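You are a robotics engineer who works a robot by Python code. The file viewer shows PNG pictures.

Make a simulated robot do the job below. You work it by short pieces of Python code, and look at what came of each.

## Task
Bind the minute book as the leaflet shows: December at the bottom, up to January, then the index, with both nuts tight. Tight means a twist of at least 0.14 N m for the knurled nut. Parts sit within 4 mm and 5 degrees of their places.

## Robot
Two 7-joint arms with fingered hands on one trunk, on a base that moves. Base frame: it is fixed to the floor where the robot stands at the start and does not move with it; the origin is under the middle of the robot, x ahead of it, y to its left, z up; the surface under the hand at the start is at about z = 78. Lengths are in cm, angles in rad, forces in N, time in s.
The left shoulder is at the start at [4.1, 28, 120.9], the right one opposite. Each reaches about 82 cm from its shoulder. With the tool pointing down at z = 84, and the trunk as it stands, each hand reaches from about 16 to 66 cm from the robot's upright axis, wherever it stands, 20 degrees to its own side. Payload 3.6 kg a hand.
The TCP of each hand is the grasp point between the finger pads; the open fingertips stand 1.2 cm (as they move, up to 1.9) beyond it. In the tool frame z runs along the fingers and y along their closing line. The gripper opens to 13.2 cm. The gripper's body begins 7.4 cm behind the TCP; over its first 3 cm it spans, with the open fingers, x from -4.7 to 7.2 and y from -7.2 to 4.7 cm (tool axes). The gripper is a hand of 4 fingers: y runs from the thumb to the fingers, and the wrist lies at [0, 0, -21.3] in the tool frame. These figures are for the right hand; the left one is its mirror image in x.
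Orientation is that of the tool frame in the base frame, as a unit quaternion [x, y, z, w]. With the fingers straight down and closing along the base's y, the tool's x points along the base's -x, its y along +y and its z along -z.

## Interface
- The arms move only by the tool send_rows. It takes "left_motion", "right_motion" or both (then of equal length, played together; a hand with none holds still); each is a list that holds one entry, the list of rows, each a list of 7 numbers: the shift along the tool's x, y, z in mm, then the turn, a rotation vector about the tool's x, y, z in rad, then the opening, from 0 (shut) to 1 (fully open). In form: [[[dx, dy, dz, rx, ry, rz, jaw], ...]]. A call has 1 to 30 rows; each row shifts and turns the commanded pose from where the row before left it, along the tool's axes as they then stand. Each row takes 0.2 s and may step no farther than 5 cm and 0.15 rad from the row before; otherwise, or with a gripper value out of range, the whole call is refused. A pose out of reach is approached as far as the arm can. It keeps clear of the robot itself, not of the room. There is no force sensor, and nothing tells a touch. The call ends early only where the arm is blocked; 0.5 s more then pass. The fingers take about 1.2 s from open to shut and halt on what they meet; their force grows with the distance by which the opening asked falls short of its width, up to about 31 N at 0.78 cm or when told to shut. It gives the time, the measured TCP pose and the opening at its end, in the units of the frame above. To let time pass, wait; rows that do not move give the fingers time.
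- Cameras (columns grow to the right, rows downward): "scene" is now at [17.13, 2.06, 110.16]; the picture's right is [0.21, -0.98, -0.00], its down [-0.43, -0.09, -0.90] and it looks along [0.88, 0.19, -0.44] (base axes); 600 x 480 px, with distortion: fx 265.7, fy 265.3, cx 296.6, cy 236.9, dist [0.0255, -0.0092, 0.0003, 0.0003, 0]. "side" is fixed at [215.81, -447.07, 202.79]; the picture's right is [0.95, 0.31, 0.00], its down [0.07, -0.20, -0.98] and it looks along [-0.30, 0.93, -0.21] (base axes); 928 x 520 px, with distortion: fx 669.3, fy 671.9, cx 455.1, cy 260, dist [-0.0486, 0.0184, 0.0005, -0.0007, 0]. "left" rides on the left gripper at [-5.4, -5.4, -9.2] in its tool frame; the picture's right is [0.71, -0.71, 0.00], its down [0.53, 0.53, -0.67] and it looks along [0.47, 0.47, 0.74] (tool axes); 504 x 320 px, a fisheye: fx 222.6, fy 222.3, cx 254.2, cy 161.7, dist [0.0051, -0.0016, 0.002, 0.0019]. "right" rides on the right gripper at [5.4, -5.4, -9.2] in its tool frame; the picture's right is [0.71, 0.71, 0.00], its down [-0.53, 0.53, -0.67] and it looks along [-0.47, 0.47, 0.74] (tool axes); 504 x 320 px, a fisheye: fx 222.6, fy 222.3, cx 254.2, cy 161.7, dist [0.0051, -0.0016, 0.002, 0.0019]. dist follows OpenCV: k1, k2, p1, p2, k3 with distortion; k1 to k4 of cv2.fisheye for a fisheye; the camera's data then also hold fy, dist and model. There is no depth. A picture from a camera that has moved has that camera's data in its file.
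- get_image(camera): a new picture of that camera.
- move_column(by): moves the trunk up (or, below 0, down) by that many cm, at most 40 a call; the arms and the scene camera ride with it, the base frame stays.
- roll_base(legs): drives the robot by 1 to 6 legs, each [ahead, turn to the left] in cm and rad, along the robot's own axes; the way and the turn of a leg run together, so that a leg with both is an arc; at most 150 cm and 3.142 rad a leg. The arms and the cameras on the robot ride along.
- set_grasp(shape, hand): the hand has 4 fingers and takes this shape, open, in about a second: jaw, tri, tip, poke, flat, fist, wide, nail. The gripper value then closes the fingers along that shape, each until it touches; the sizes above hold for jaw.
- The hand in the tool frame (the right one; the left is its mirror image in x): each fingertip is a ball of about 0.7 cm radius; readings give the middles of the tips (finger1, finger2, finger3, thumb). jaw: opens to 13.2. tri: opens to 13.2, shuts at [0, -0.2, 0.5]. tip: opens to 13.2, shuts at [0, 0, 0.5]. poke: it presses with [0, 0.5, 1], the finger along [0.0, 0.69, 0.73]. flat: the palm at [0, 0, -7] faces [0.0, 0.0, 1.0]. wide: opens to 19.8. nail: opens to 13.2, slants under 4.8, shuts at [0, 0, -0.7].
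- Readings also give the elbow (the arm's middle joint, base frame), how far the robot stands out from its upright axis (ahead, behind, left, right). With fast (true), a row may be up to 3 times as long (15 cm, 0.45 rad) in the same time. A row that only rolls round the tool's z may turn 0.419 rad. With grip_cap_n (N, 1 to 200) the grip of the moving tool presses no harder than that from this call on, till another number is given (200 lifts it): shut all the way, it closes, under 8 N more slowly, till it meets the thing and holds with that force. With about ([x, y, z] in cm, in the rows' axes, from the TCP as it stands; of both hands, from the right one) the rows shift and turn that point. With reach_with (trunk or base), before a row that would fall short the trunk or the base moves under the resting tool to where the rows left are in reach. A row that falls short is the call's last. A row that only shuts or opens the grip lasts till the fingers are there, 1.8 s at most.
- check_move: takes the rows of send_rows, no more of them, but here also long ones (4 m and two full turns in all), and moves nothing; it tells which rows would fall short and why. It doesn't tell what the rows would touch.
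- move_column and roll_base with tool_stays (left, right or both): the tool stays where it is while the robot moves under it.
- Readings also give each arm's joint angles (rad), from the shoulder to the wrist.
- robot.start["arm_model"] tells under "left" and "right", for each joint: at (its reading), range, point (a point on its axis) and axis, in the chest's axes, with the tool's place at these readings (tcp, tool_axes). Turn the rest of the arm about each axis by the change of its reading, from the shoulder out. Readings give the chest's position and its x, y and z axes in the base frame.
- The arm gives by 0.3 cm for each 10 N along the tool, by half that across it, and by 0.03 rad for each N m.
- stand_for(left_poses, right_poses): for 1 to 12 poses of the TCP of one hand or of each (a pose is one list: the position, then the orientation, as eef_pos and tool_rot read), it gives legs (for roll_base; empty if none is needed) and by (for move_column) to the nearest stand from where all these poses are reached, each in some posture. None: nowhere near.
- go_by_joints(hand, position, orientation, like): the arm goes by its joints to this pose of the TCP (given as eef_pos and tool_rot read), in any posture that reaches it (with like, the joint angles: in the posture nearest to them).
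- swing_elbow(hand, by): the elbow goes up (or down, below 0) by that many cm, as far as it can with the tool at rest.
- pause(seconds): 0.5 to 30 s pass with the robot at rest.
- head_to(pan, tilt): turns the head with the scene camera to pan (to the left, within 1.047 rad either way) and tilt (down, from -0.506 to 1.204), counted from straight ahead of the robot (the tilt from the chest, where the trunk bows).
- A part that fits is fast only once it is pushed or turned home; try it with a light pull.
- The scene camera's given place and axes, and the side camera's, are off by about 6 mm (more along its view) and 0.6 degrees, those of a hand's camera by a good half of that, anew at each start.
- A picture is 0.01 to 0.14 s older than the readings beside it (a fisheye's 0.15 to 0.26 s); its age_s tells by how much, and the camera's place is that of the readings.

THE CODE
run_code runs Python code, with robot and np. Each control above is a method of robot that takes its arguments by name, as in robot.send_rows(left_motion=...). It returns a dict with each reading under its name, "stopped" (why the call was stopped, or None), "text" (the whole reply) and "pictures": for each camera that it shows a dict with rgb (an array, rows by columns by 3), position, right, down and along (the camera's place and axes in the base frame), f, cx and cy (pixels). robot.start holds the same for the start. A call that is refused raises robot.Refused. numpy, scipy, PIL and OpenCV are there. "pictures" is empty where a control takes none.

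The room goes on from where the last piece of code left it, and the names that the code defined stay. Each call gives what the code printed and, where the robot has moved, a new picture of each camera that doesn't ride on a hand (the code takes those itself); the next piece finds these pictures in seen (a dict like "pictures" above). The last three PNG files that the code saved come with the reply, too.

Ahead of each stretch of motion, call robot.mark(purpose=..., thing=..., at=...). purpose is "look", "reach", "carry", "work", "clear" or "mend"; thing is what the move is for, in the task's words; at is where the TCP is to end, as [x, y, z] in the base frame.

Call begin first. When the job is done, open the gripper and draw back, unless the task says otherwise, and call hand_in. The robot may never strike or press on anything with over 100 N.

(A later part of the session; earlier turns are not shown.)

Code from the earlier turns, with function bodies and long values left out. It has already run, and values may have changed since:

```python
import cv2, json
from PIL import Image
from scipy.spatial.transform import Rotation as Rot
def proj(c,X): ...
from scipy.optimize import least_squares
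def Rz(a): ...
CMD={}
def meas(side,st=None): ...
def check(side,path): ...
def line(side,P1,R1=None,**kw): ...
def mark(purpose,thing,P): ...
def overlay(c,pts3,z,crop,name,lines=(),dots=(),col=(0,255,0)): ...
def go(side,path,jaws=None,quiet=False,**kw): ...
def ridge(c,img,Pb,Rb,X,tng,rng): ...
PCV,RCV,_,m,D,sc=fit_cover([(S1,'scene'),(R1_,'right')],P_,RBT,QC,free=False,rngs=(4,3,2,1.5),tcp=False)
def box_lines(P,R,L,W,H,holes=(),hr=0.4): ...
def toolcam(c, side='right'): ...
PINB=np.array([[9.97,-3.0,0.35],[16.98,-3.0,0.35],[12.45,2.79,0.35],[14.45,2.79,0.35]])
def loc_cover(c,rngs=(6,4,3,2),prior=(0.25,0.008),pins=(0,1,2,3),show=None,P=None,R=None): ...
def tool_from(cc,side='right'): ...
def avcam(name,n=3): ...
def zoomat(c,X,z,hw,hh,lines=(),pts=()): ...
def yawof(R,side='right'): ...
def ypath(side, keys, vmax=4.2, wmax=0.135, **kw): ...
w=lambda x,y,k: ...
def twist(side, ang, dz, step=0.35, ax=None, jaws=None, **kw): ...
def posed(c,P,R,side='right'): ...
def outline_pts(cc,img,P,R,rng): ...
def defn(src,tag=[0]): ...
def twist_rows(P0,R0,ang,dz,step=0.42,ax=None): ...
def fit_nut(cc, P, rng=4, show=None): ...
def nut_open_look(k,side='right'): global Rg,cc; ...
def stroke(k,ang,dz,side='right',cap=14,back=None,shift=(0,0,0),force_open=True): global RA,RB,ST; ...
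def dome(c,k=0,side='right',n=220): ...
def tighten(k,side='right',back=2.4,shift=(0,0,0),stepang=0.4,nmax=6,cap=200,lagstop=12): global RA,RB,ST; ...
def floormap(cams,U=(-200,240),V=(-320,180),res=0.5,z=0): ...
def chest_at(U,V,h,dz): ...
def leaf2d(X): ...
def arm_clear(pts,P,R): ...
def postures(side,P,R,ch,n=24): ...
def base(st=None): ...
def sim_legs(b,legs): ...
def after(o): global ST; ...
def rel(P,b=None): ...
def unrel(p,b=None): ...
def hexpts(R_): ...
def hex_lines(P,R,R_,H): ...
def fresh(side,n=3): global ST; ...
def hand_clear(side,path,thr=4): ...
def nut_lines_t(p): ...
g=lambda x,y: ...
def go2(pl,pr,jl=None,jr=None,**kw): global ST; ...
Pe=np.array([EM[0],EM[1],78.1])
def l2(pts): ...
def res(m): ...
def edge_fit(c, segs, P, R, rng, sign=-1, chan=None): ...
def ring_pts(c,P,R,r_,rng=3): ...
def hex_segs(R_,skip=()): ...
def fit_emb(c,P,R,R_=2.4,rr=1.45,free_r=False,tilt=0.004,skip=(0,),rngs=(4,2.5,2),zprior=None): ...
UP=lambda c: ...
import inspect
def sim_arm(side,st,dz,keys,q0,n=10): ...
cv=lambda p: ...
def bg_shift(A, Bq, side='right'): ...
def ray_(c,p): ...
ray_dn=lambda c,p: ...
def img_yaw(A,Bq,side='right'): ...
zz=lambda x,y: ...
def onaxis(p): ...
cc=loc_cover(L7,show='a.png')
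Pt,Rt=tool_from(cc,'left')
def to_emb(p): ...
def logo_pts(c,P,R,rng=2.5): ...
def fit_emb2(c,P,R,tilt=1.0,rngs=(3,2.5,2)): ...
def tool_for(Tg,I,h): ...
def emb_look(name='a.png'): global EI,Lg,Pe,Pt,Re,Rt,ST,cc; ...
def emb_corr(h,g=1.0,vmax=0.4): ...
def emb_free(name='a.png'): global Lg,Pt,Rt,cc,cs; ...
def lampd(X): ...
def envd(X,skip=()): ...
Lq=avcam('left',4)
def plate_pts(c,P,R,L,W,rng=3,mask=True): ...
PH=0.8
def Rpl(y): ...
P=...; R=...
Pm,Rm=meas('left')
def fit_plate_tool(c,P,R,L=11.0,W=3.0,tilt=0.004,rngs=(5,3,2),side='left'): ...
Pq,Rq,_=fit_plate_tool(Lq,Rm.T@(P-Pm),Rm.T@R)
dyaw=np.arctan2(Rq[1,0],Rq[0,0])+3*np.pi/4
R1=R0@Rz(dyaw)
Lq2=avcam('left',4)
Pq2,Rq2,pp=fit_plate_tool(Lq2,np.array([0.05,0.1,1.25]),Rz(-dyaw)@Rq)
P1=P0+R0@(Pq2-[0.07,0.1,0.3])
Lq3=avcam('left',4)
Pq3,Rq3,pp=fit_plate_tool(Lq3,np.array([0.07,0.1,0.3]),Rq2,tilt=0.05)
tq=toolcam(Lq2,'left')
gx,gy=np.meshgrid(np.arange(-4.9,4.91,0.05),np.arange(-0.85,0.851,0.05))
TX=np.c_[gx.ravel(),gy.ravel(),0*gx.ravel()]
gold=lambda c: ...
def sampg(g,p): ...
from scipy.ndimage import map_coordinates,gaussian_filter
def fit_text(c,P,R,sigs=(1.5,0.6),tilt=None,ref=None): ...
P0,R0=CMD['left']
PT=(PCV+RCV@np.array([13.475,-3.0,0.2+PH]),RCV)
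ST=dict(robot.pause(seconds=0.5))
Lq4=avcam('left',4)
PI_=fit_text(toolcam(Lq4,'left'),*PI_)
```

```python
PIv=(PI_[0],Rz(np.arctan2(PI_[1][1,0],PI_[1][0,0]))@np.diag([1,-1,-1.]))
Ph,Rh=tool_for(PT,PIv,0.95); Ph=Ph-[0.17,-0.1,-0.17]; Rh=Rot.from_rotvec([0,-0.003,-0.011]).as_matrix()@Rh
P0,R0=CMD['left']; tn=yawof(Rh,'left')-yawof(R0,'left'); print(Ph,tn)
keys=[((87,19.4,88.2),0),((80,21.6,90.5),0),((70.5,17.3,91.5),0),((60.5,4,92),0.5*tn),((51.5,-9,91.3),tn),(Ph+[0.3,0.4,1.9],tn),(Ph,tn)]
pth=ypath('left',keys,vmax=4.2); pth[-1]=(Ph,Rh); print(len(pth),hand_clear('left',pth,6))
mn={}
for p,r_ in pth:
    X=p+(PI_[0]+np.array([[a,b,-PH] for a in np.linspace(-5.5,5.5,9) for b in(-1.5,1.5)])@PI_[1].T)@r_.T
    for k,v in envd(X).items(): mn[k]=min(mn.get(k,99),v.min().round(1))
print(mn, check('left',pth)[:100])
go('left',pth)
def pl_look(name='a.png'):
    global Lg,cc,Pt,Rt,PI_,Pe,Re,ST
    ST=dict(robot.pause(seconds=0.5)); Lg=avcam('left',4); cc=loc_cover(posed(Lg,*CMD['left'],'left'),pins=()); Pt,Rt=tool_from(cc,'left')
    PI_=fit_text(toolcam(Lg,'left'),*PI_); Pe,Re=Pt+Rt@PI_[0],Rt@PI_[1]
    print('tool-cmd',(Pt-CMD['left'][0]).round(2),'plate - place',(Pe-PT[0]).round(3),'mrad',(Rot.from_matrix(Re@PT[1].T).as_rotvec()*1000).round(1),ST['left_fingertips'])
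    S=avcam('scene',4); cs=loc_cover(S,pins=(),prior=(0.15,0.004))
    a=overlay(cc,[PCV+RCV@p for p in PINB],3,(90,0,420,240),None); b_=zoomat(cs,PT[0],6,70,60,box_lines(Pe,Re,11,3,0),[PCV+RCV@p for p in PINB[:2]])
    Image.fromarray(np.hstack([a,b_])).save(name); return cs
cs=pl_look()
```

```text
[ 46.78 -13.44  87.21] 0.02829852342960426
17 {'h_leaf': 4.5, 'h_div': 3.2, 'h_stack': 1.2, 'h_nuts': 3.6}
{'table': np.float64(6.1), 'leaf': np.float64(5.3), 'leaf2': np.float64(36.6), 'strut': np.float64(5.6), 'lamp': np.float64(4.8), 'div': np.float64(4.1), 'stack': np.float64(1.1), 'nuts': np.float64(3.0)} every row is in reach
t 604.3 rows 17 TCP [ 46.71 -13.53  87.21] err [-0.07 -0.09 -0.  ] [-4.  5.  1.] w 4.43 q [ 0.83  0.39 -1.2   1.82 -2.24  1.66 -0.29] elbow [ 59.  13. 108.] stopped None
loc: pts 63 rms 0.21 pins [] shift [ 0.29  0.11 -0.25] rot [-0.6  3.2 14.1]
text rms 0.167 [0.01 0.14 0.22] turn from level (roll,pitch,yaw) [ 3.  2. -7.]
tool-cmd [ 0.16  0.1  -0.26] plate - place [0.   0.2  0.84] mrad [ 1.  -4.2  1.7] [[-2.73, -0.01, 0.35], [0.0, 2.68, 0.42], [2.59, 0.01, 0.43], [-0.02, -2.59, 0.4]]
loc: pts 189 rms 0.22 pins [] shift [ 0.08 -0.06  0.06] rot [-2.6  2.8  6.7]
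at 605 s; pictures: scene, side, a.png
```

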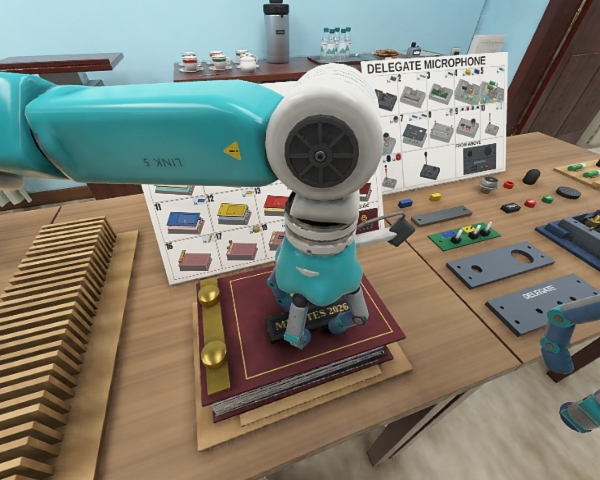

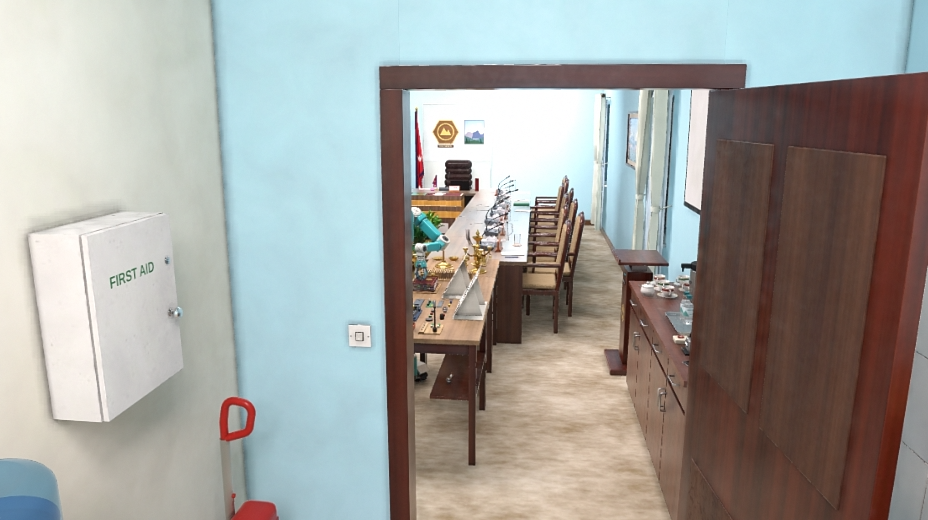

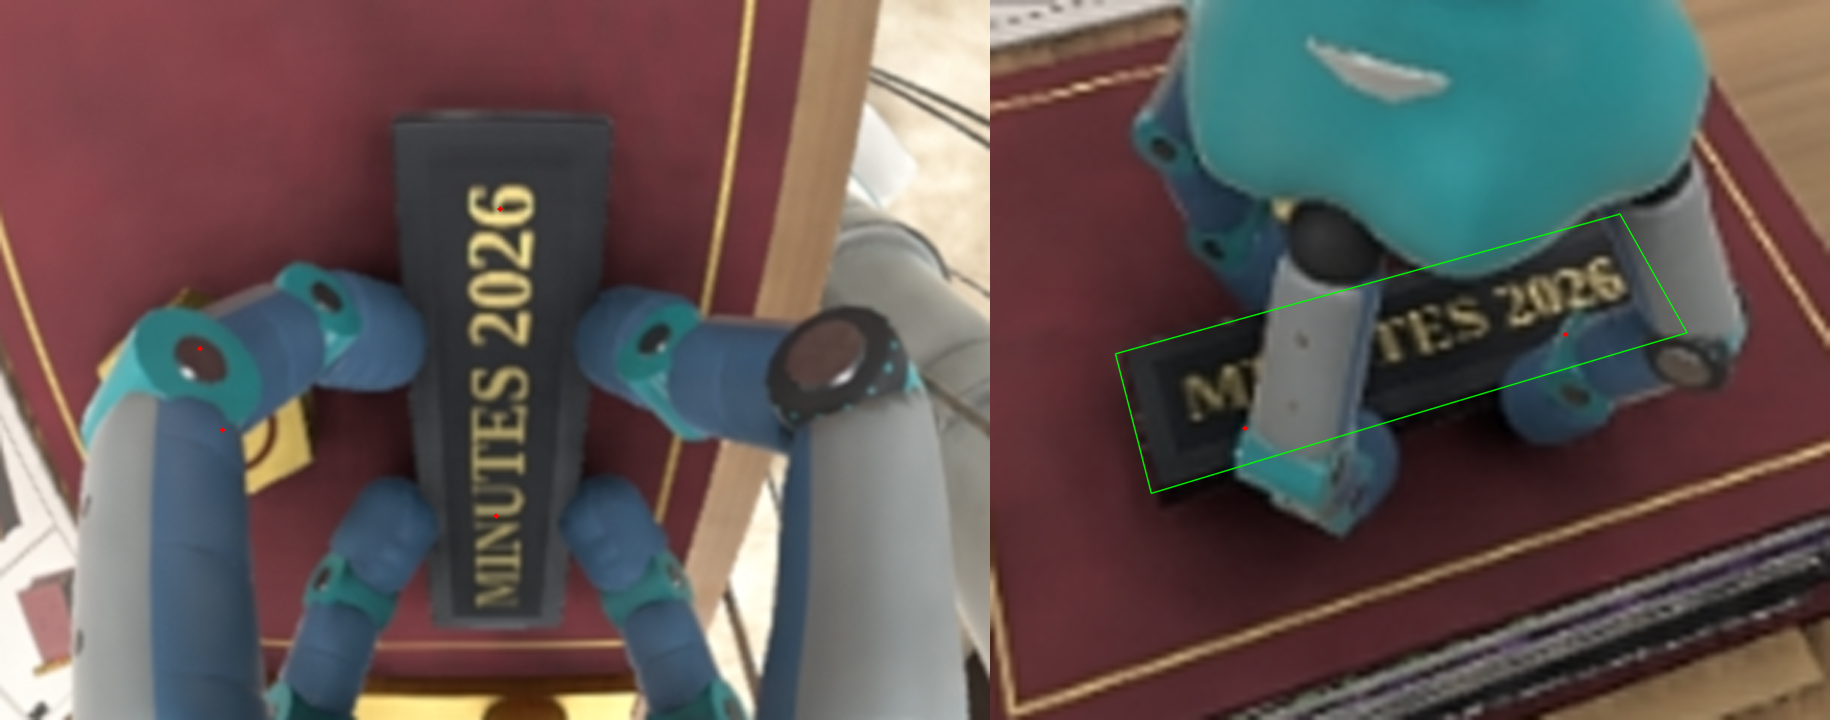

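```python
def scene_text(cs,P,R,m=None):
    m=((TX[:,0]>-0.5)&(TX[:,0]<4.5))|(TX[:,0]<-3.75) if m is None else m
    m=m&(np.abs(TX[:,1])<0.7); X=TX[m]; out=np.zeros(2)
    for sg in (1.0,0.4):
        Tm=map_coordinates(gaussian_filter(gold(tq),np.hypot(sg*2.4,1.4)),proj(tq,Pq2+X@Rq2.T).T[::-1],order=1); g=gaussian_filter(gold(cs),sg); Q=np.linalg.qr(np.c_[Tm,np.ones(len(Tm)),X[:,0]])[0]
        def f(x):
            I=map_coordinates(g,proj(cs,P+[x[0],x[1],0]+X@R.T).T[::-1],order=1); I=(I-I.mean())/I.std(); return I-Q@(Q.T@I)
        s=least_squares(f,out,jac=lambda x:np.stack([(f(x+d)-f(x-d))/.04 for d in np.eye(2)*.02],1)); out=s.x
    return out,s.fun.std()
d_,r_=scene_text(cs,Pe,Re); print(d_,r_,'scene says',(Pe-PT[0])[:2]+d_, 'cam',cs['position'])
```

```text
[ 0.12 -0.23] 0.23184643314953357 scene says [ 0.12 -0.03] cam [ 31.12  -5.95 114.99]
at 605 s; pictures: none, as the robot has not moved
```

```python
cc=loc_cover(posed(Lg,*CMD['left'],'left'),pins=(),show='a.png'); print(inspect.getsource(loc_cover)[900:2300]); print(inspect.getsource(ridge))
for pr in ((0.25,0.008),(1,0.03),(1,0.002)):
    c2=loc_cover(posed(Lg,*CMD['left'],'left'),pins=(),prior=pr); Pt2,Rt2=tool_from(c2,'left'); print((Pt2+Rt2@PI_[0]-PT[0]).round(3))
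```

```text
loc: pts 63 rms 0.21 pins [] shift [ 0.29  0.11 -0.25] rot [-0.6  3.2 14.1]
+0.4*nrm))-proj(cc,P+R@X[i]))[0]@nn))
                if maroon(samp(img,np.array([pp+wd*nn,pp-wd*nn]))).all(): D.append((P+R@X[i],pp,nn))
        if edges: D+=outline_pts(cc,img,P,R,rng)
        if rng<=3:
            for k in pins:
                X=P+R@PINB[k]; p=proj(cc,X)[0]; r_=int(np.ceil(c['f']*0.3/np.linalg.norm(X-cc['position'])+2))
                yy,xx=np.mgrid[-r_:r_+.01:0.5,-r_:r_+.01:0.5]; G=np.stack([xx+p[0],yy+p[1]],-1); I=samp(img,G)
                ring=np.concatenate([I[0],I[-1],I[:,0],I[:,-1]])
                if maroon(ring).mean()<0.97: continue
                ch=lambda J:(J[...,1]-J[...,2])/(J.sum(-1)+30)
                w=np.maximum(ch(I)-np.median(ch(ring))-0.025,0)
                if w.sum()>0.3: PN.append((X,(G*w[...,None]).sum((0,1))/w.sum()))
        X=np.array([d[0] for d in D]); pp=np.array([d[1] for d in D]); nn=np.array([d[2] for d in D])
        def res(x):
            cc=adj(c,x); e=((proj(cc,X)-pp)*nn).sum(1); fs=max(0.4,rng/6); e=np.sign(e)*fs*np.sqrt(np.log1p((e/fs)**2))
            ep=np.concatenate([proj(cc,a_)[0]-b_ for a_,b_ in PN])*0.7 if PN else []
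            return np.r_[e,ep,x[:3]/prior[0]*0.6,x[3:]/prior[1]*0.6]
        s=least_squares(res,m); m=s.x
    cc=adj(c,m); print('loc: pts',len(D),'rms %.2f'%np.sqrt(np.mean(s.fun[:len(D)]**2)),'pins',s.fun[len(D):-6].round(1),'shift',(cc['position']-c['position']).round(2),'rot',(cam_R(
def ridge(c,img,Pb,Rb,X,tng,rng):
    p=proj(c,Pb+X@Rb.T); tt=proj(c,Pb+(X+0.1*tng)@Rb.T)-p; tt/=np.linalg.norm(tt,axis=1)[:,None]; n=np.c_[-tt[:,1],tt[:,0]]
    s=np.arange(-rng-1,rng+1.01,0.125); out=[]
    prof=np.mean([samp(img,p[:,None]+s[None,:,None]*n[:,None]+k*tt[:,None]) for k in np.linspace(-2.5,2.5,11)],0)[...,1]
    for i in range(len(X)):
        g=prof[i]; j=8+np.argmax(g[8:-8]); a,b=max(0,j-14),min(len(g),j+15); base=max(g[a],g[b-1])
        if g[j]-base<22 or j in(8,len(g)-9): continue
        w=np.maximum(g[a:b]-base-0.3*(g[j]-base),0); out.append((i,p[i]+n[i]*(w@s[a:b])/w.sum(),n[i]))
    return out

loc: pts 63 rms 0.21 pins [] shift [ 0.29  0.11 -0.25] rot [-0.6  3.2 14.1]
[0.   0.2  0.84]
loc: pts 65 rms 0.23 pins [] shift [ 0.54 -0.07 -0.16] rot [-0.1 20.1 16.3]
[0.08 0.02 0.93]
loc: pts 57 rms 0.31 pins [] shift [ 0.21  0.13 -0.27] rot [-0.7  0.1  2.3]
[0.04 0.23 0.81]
at 605 s; pictures: a.png
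```

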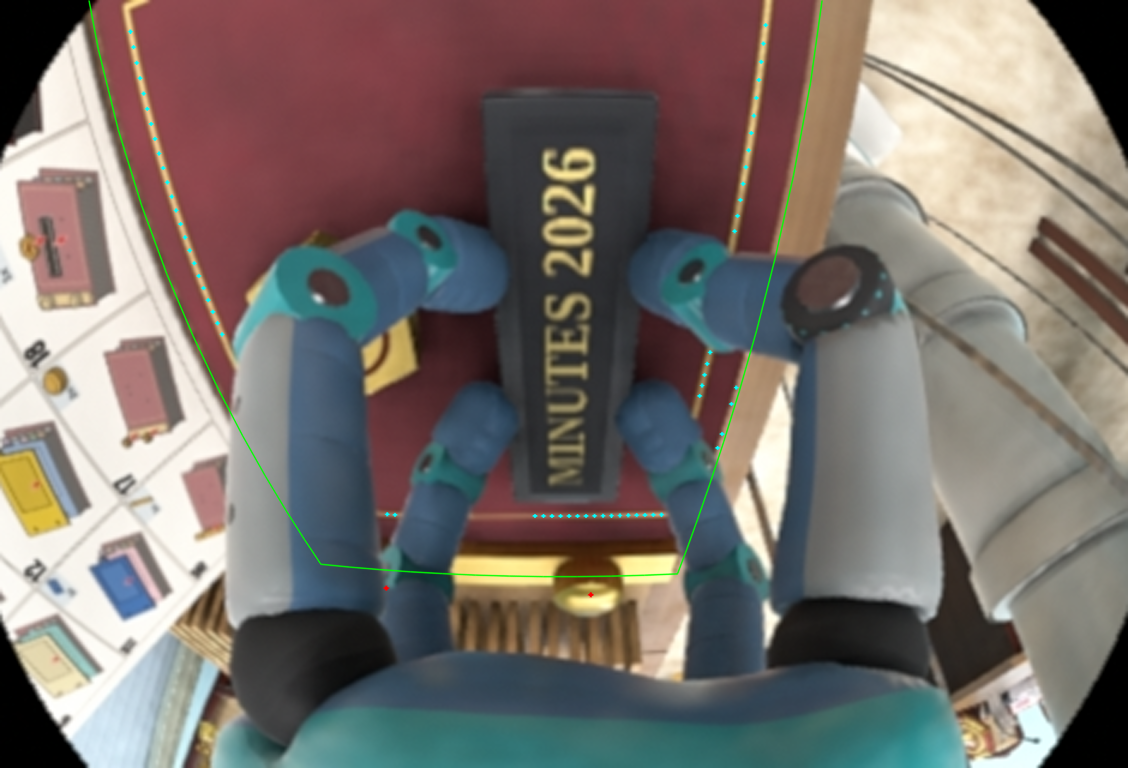

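```python
def pl_both():
    c2=loc_cover(posed(Lg,*CMD['left'],'left'),pins=(),prior=(1,0.02)); Pt2,Rt2=tool_from(c2,'left'); P2=Pt2+Rt2@PI_[0]; d_,r_=scene_text(cs,P2,Re)
    print('free fit',(P2-PT[0]).round(3),(Rot.from_matrix(Rt2@PI_[1]@PT[1].T).as_rotvec()*1000).round(),'scene',((P2-PT[0])[:2]+d_).round(3),round(r_,2))
P0,R0=CMD['left']
go('left',line('left',P0+[-0.06,-0.02,-0.5],Rot.from_rotvec([0,0,-0.002]).as_matrix()@R0,vmax=0.3))
cs=pl_look(); pl_both()
```

```text
t 605.9 rows 3 TCP [ 46.73 -13.42  86.51] err [ 0.01  0.04 -0.2 ] [-6.  6.  5.] w 4.38 q [ 0.82  0.39 -1.2   1.82 -2.24  1.66 -0.29] elbow [ 59.  13. 107.] stopped None
loc: pts 79 rms 0.20 pins [] shift [ 0.29  0.04 -0.28] rot [-1.9  4.5 16.7]
text rms 0.169 [-0.    0.13  0.21] turn from level (roll,pitch,yaw) [ 6. -3. -7.]
tool-cmd [ 0.13  0.02 -0.29] plate - place [-0.09  0.09  0.31] mrad [-5.3 -5.   2.7] [[-2.73, -0.01, 0.35], [0.0, 2.68, 0.42], [2.59, 0.01, 0.43], [-0.02, -2.59, 0.4]]
loc: pts 188 rms 0.22 pins [] shift [ 0.1  -0.06  0.04] rot [-2.5  3.5  6.3]
loc: pts 82 rms 0.23 pins [] shift [ 0.34 -0.02 -0.26] rot [-1.   8.1 18.4]
free fit [-0.08  0.04  0.34] [-4. -1.  4.] scene [ 0.01 -0.03] 0.25
at 606 s; pictures: scene, side, a.png
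```

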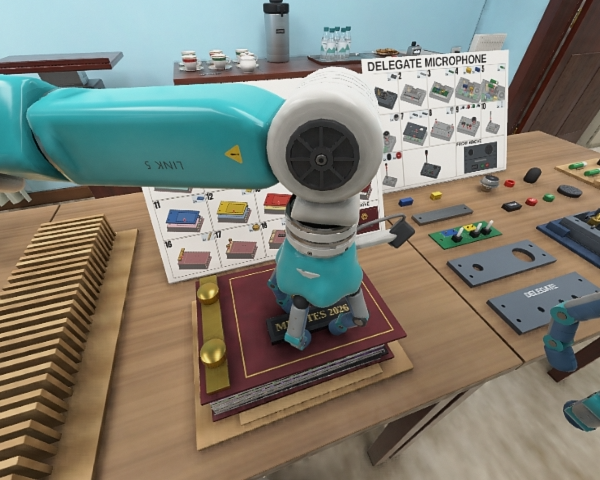

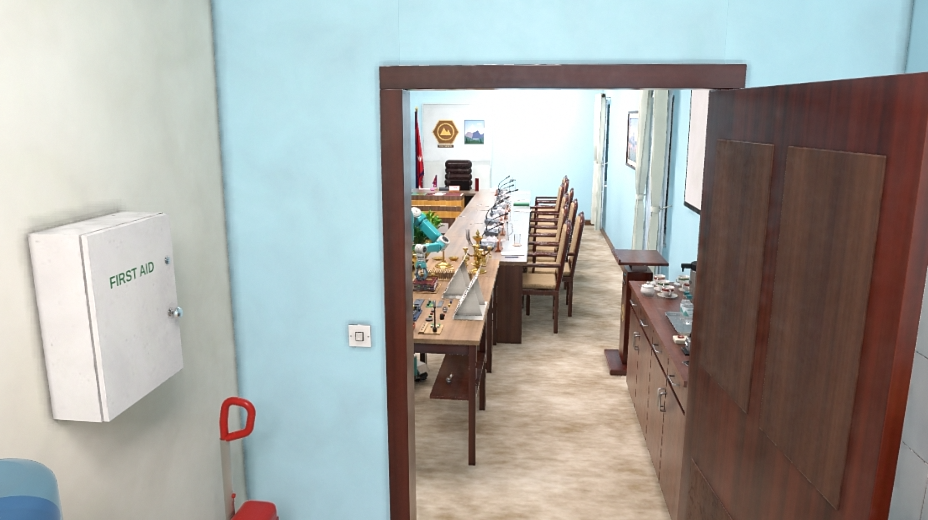

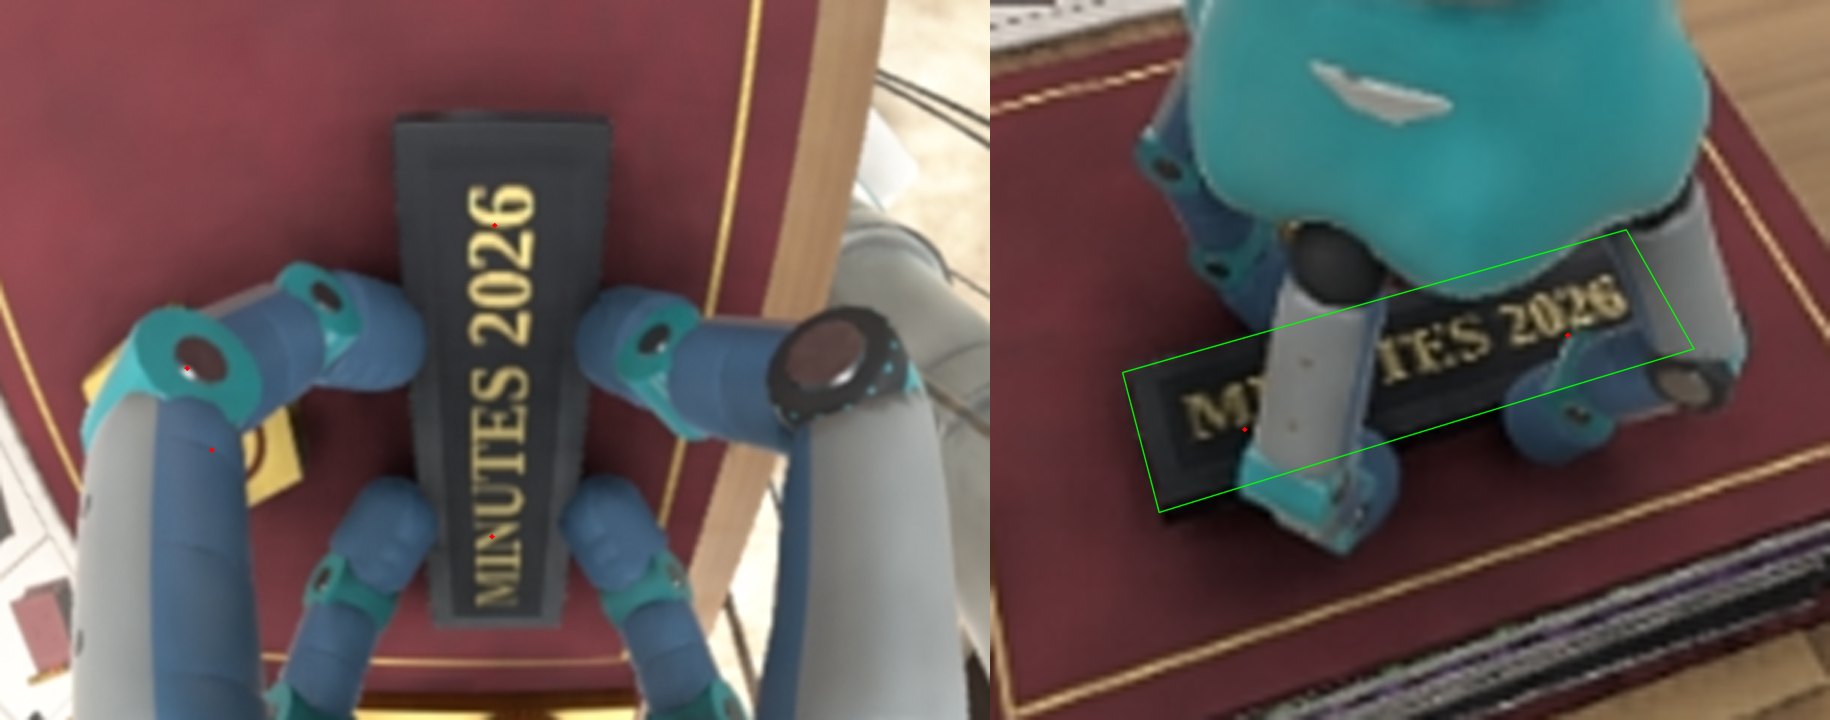

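```python
P0,R0=CMD['left']; R1=Rot.from_rotvec([0.002,0,-0.003]).as_matrix()@R0; d=np.array([0.08,0,0])
go('left',[(P0+d+[0,0,-z],R1) for z in (0,0.11,0.22,0.33)])
cs=pl_look(); pl_both()
```

```text
t 607.7 rows 4 TCP [ 46.84 -13.58  86.2 ] err [ 0.04 -0.11 -0.18] [3. 5. 0.] w 4.38 q [ 0.83  0.38 -1.2   1.8  -2.24  1.65 -0.3 ] elbow [ 59.  12. 107.] stopped None
loc: pts 78 rms 0.28 pins [] shift [ 0.17  0.06 -0.39] rot [ 5.4 -3.4  9.8]
text rms 0.172 [0.01 0.14 0.22] turn from level (roll,pitch,yaw) [ 1.  1. -7.]
tool-cmd [ 0.13  0.1  -0.35] plate - place [-0.    0.19 -0.08] mrad [ 7.9 -8.3 -7.5] [[-2.62, -0.06, 0.39], [0.0, 2.68, 0.42], [2.59, 0.01, 0.43], [-0.02, -2.59, 0.4]]
loc: pts 182 rms 0.22 pins [] shift [ 0.1  -0.04  0.05] rot [-2.1  3.7  5.5]
loc: pts 79 rms 0.29 pins [] shift [ 0.13  0.05 -0.41] rot [ 6.6 -6.7 10.5]
free fit [-0.02  0.2  -0.1 ] [  9. -12.  -7.] scene [ 0.15 -0.11] 0.27
at 608 s; pictures: scene, side, a.png
```

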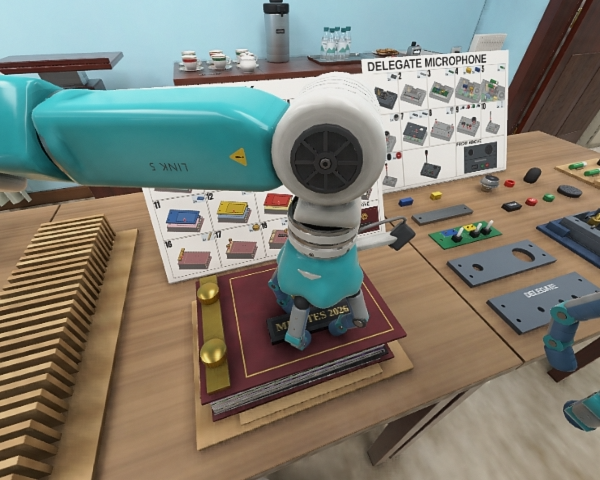

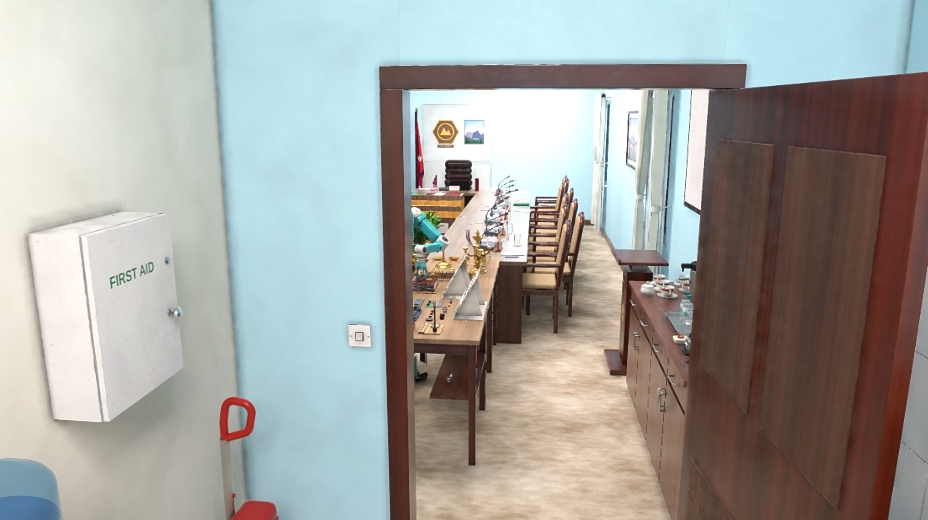

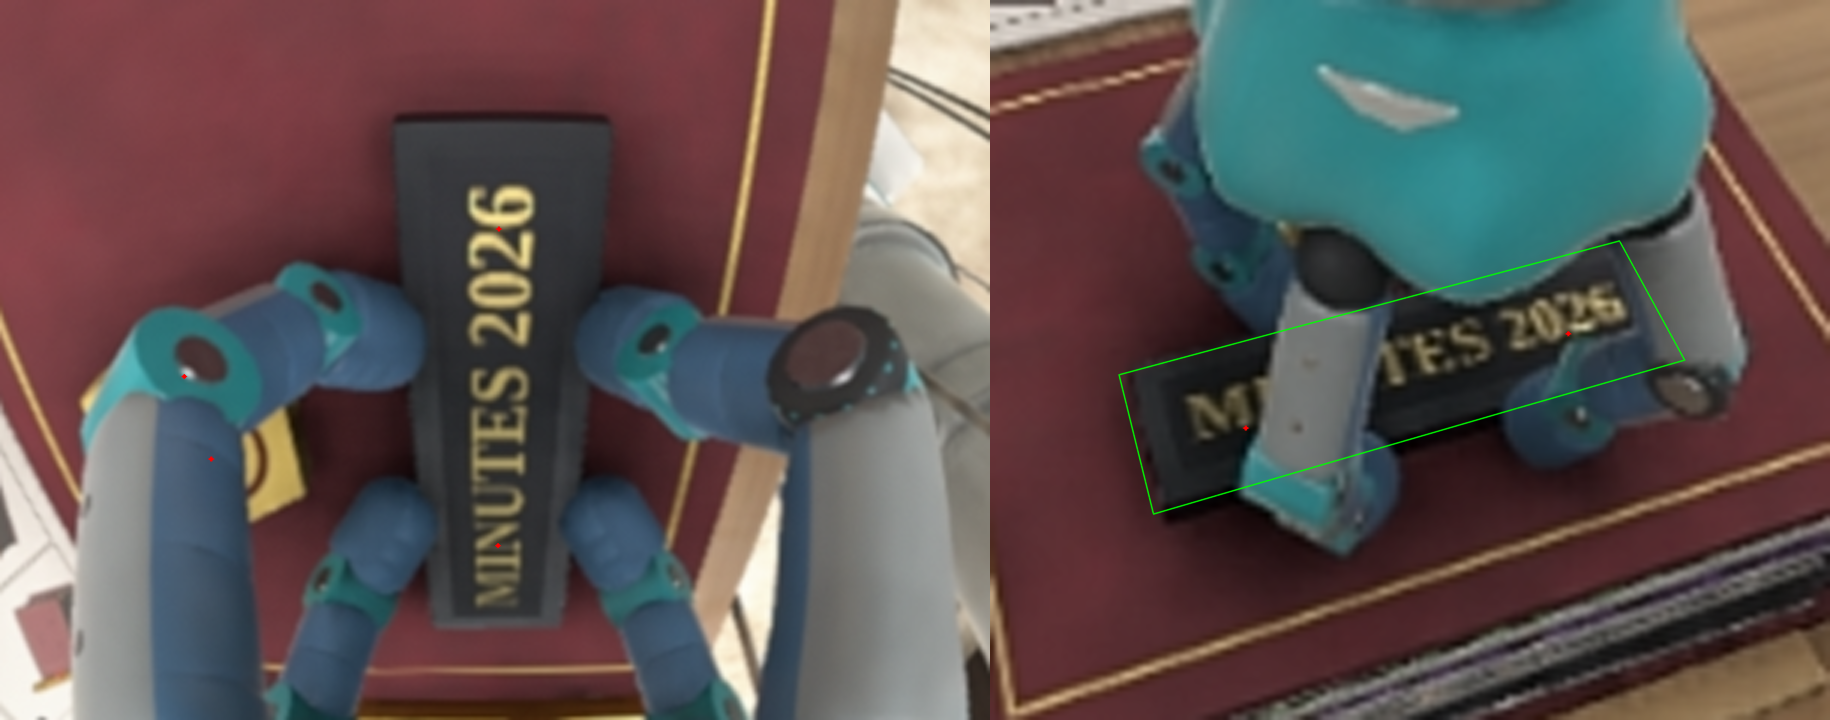

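```python
P0,R0=CMD['left']
go('left',[(P0+[0,0,-z],R0) for z in (0.09,0.18,0.27)])
cs=pl_look(); pl_both()
```

```text
t 609.2 rows 3 TCP [ 46.86 -13.55  86.2 ] err [ 0.06 -0.09  0.09] [ 2. -1.  2.] w 4.29 q [ 0.83  0.38 -1.2   1.8  -2.24  1.65 -0.3 ] elbow [ 59.  12. 108.] stopped None
loc: pts 86 rms 0.27 pins [] shift [ 0.26 -0.07 -0.13] rot [ 4.4 -2.1 14.9]
text rms 0.172 [0.08 0.15 0.23] turn from level (roll,pitch,yaw) [ -2.  -7. -22.]
tool-cmd [ 0.18 -0.04 -0.1 ] plate - place [-0.01  0.11 -0.11] mrad [ -0.7  -3.3 -17.1] [[-2.53, 0.01, 0.37], [0.01, 2.5, 0.4], [2.49, -0.03, 0.36], [-0.08, -2.36, 0.45]]
loc: pts 186 rms 0.22 pins [] shift [ 0.11 -0.06  0.07] rot [-3.5  3.5  8.4]
loc: pts 90 rms 0.30 pins [] shift [ 0.3  -0.16 -0.12] rot [ 6.5  0.2 16.5]
free fit [-0.    0.04 -0.09] [  1.  -1. -16.] scene [ 0.1  -0.06] 0.28
at 610 s; pictures: scene, side, a.png
```

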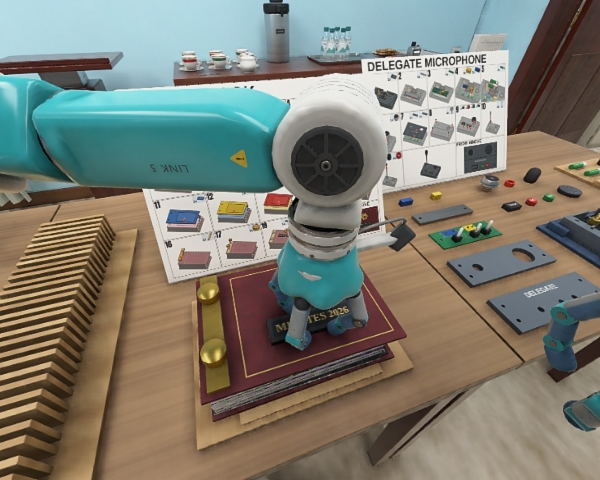

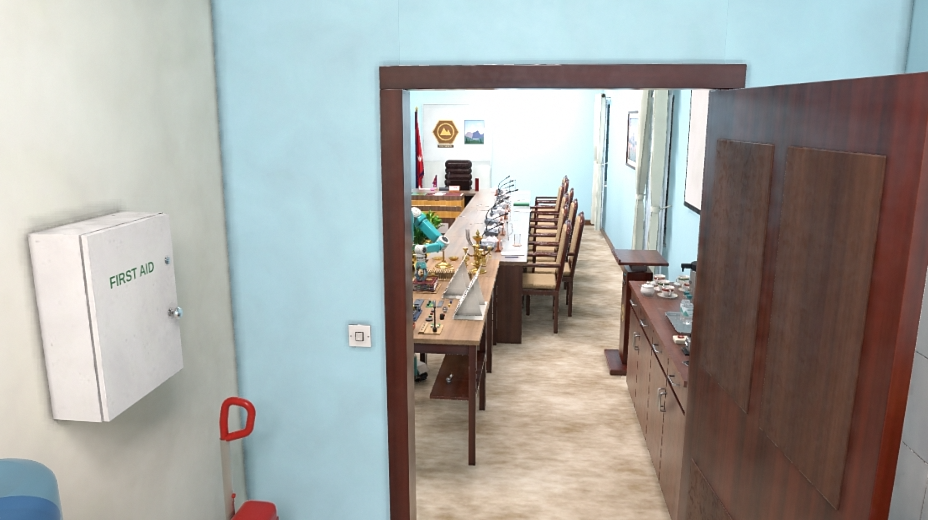

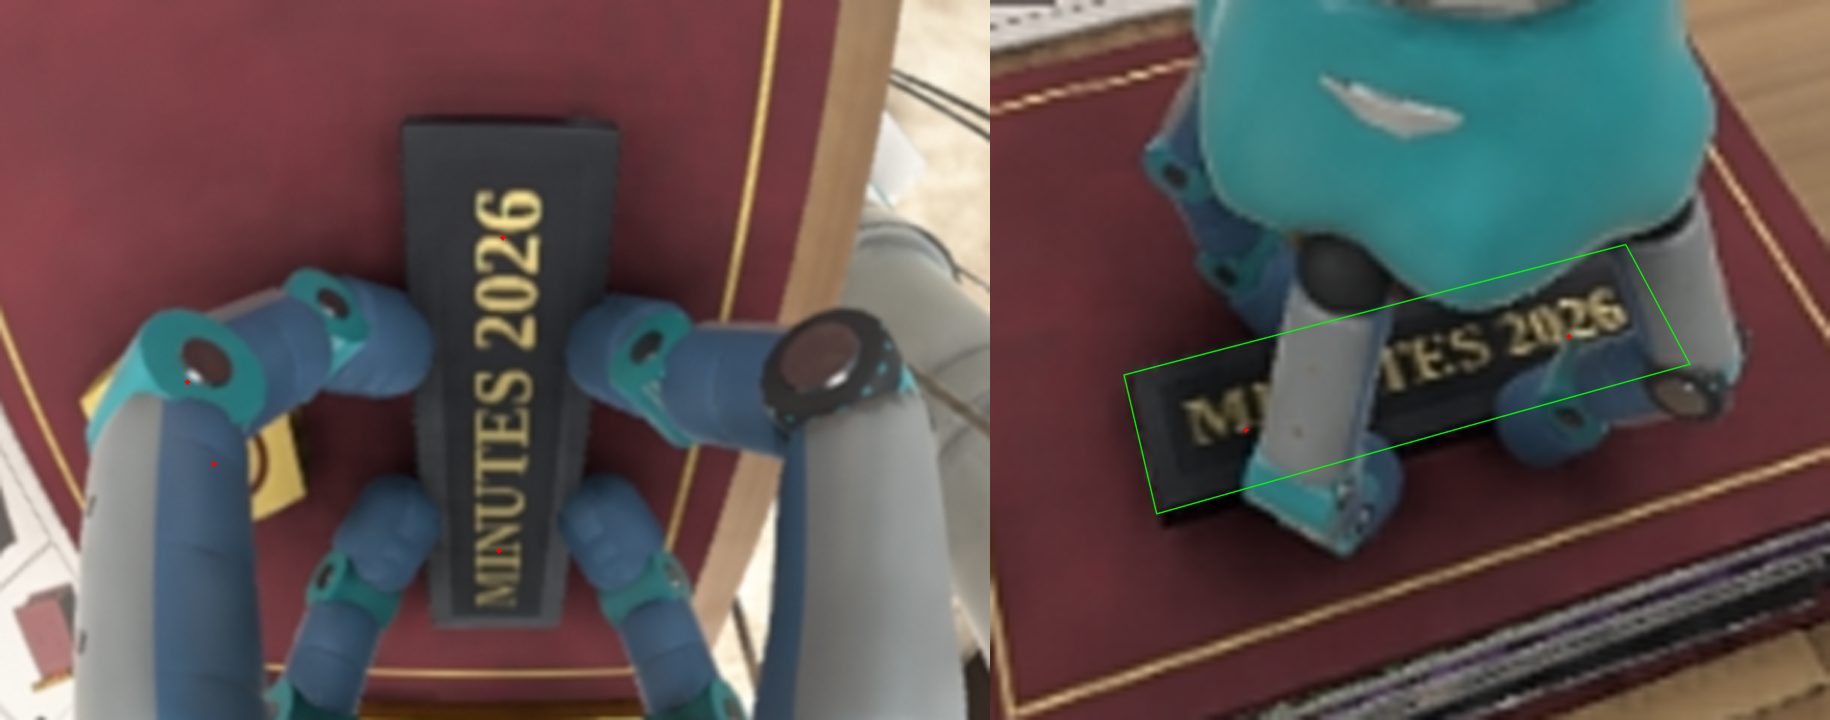

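```python
P0,R0=CMD['left']; Pn=P0+[0,0,0.27]; PGR=Pn.copy()
Pp1=Pn+[0.03,3.45,1.85]; Pp2=Pn+[-0.05,-3.55,1.85]
mark('work','title plate',Pp1-[0,0,0.9])
go('left',[(Pn,R0),(Pn,R0),(Pn+[0,0,0.9],R0),(Pn+[0,0,1.9],R0)],jaws=[0.25,0.42,0.42,0.42],quiet=True)
ST=dict(robot.pause(seconds=0.5))
def pl_free(name='a.png',m=None):
    global Lg,cs
    Lg=avcam('left',4); c2=loc_cover(posed(Lg,*CMD['left'],'left'),pins=(),prior=(0.6,0.012)); P,R=fit_text(c2,PT[0]+[0,0,0.05],PT[1]@Rz(-0.012),sigs=(2.5,1.5,0.6))
    cs=loc_cover(avcam('scene',4),pins=(),prior=(0.15,0.004)); d_,r_=scene_text(cs,P,R,m)
    print('plate - place',(P-PT[0]).round(3),(Rot.from_matrix(R@PT[1].T).as_rotvec()*1000).round(),'scene',((P-PT[0])[:2]+d_).round(3),round(r_,2),'tool-cmd',(tool_from(c2,'left')[0]-CMD['left'][0]).round(2))
    bl=box_lines(P,R,11,3,0)+box_lines(PT[0],PT[1],11,3,-PH)
    Image.fromarray(np.hstack([overlay(c2,[],3,(90,0,420,240),None,bl),zoomat(cs,PT[0],6,70,60,bl)])).save(name); return P,R
F1=pl_free()
```

```text
loc: pts 71 rms 0.21 pins [] shift [ 0.32 -0.07 -0.28] rot [ 4.9  4.2 14.9]
text rms 0.177 [ 47.05 -13.32  85.84] turn from level (roll,pitch,yaw) [ 2911. -1158.   -10.]
loc: pts 164 rms 0.22 pins [] shift [ 0.07 -0.08  0.08] rot [-3.   2.2  8.5]
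plate - place [ 0.01  0.12 -0.06] [ -7.   8. -18.] scene [ 0.12 -0.02] 0.43 tool-cmd [ 0.17 -0.03 -0.25]
at 612 s; pictures: scene, side, a.png
```

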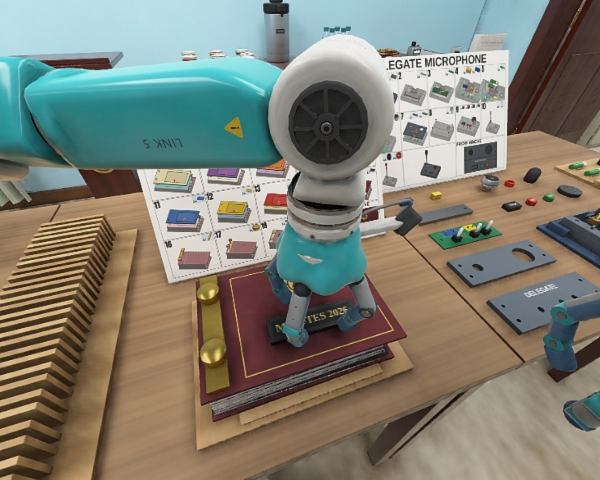

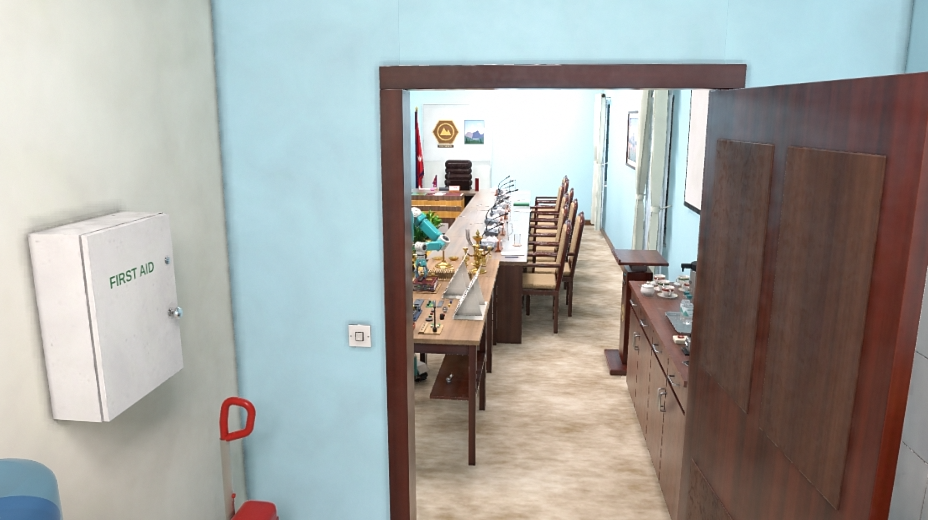

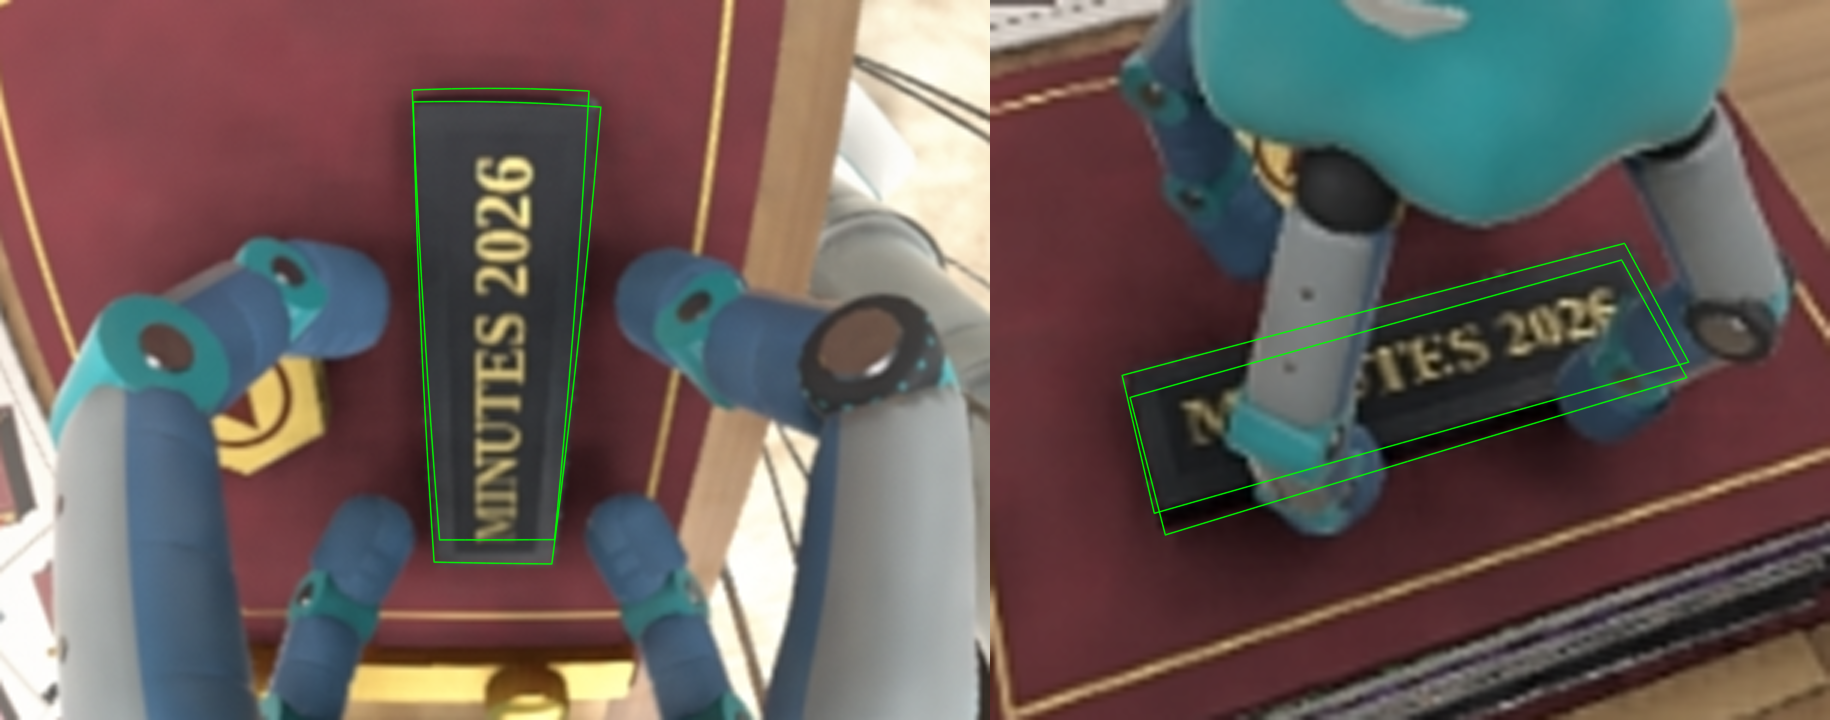

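```python
Pa_=CMD['left'][0]; Pp1=Pa_+[0.03,3.5,-0.1]; Pp2=Pa_+[-0.07,-3.5,-0.1]
pa=[(Pa_+(Pp1-Pa_)*s,R0) for s in (0.15,0.45,0.75,0.95,1)]+[(Pp1-[0,0,z],R0) for z in (0.35,0.7,1.0,1.3,1.6,1.6,1.6)]
go('left',pa,jaws=0.0,grip_cap_n=200); print(ST['left_fingertips'])
Sp1=avcam('scene',2)
mark('work','title plate',Pp2-[0,0,0.7])
pa=[(Pp1-[0,0,0.8],R0),(Pp1+[0,-0.1,0],R0)]+[(Pp1+(Pp2-Pp1)*s+[0,0,0.25*np.sin(np.pi*s)],R0) for s in (0.2,0.55,0.87,1)]+[(Pp2-[0,0,z],R0) for z in (0.35,0.7,1.0,1.3,1.6,1.6,1.6)]
go('left',pa,jaws=0.0); print(ST['left_fingertips'])
Sp2=avcam('scene',2)
Image.fromarray(np.hstack([zoomat(S,PT[0],6,70,60) for S in (Sp1,Sp2)])).save('a.png')
```

```text
t 614.7 rows 12 TCP [46.69 -9.89 87.02] err [-0.15  0.07  0.44] [ 2.  3. -4.] w 0.01 q [ 0.79  0.48 -1.21  1.95 -2.24  1.67 -0.26] elbow [ 60.  15. 108.] stopped None
[[-0.6, 0.03, 0.52], [0.03, 0.52, 0.48], [0.56, -0.01, 0.47], [0.01, -0.43, 0.51]]
t 617.4 rows 13 TCP [ 46.57 -16.99  86.98] err [-0.16 -0.03  0.4 ] [2. 3. 2.] w 0.01 q [ 0.89  0.29 -1.19  1.67 -2.22  1.64 -0.33] elbow [ 58.  10. 108.] stopped None
[[-0.6, 0.03, 0.52], [0.03, 0.52, 0.48], [0.56, -0.01, 0.47], [0.01, -0.43, 0.51]]
at 617 s; pictures: scene, side, a.png
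```

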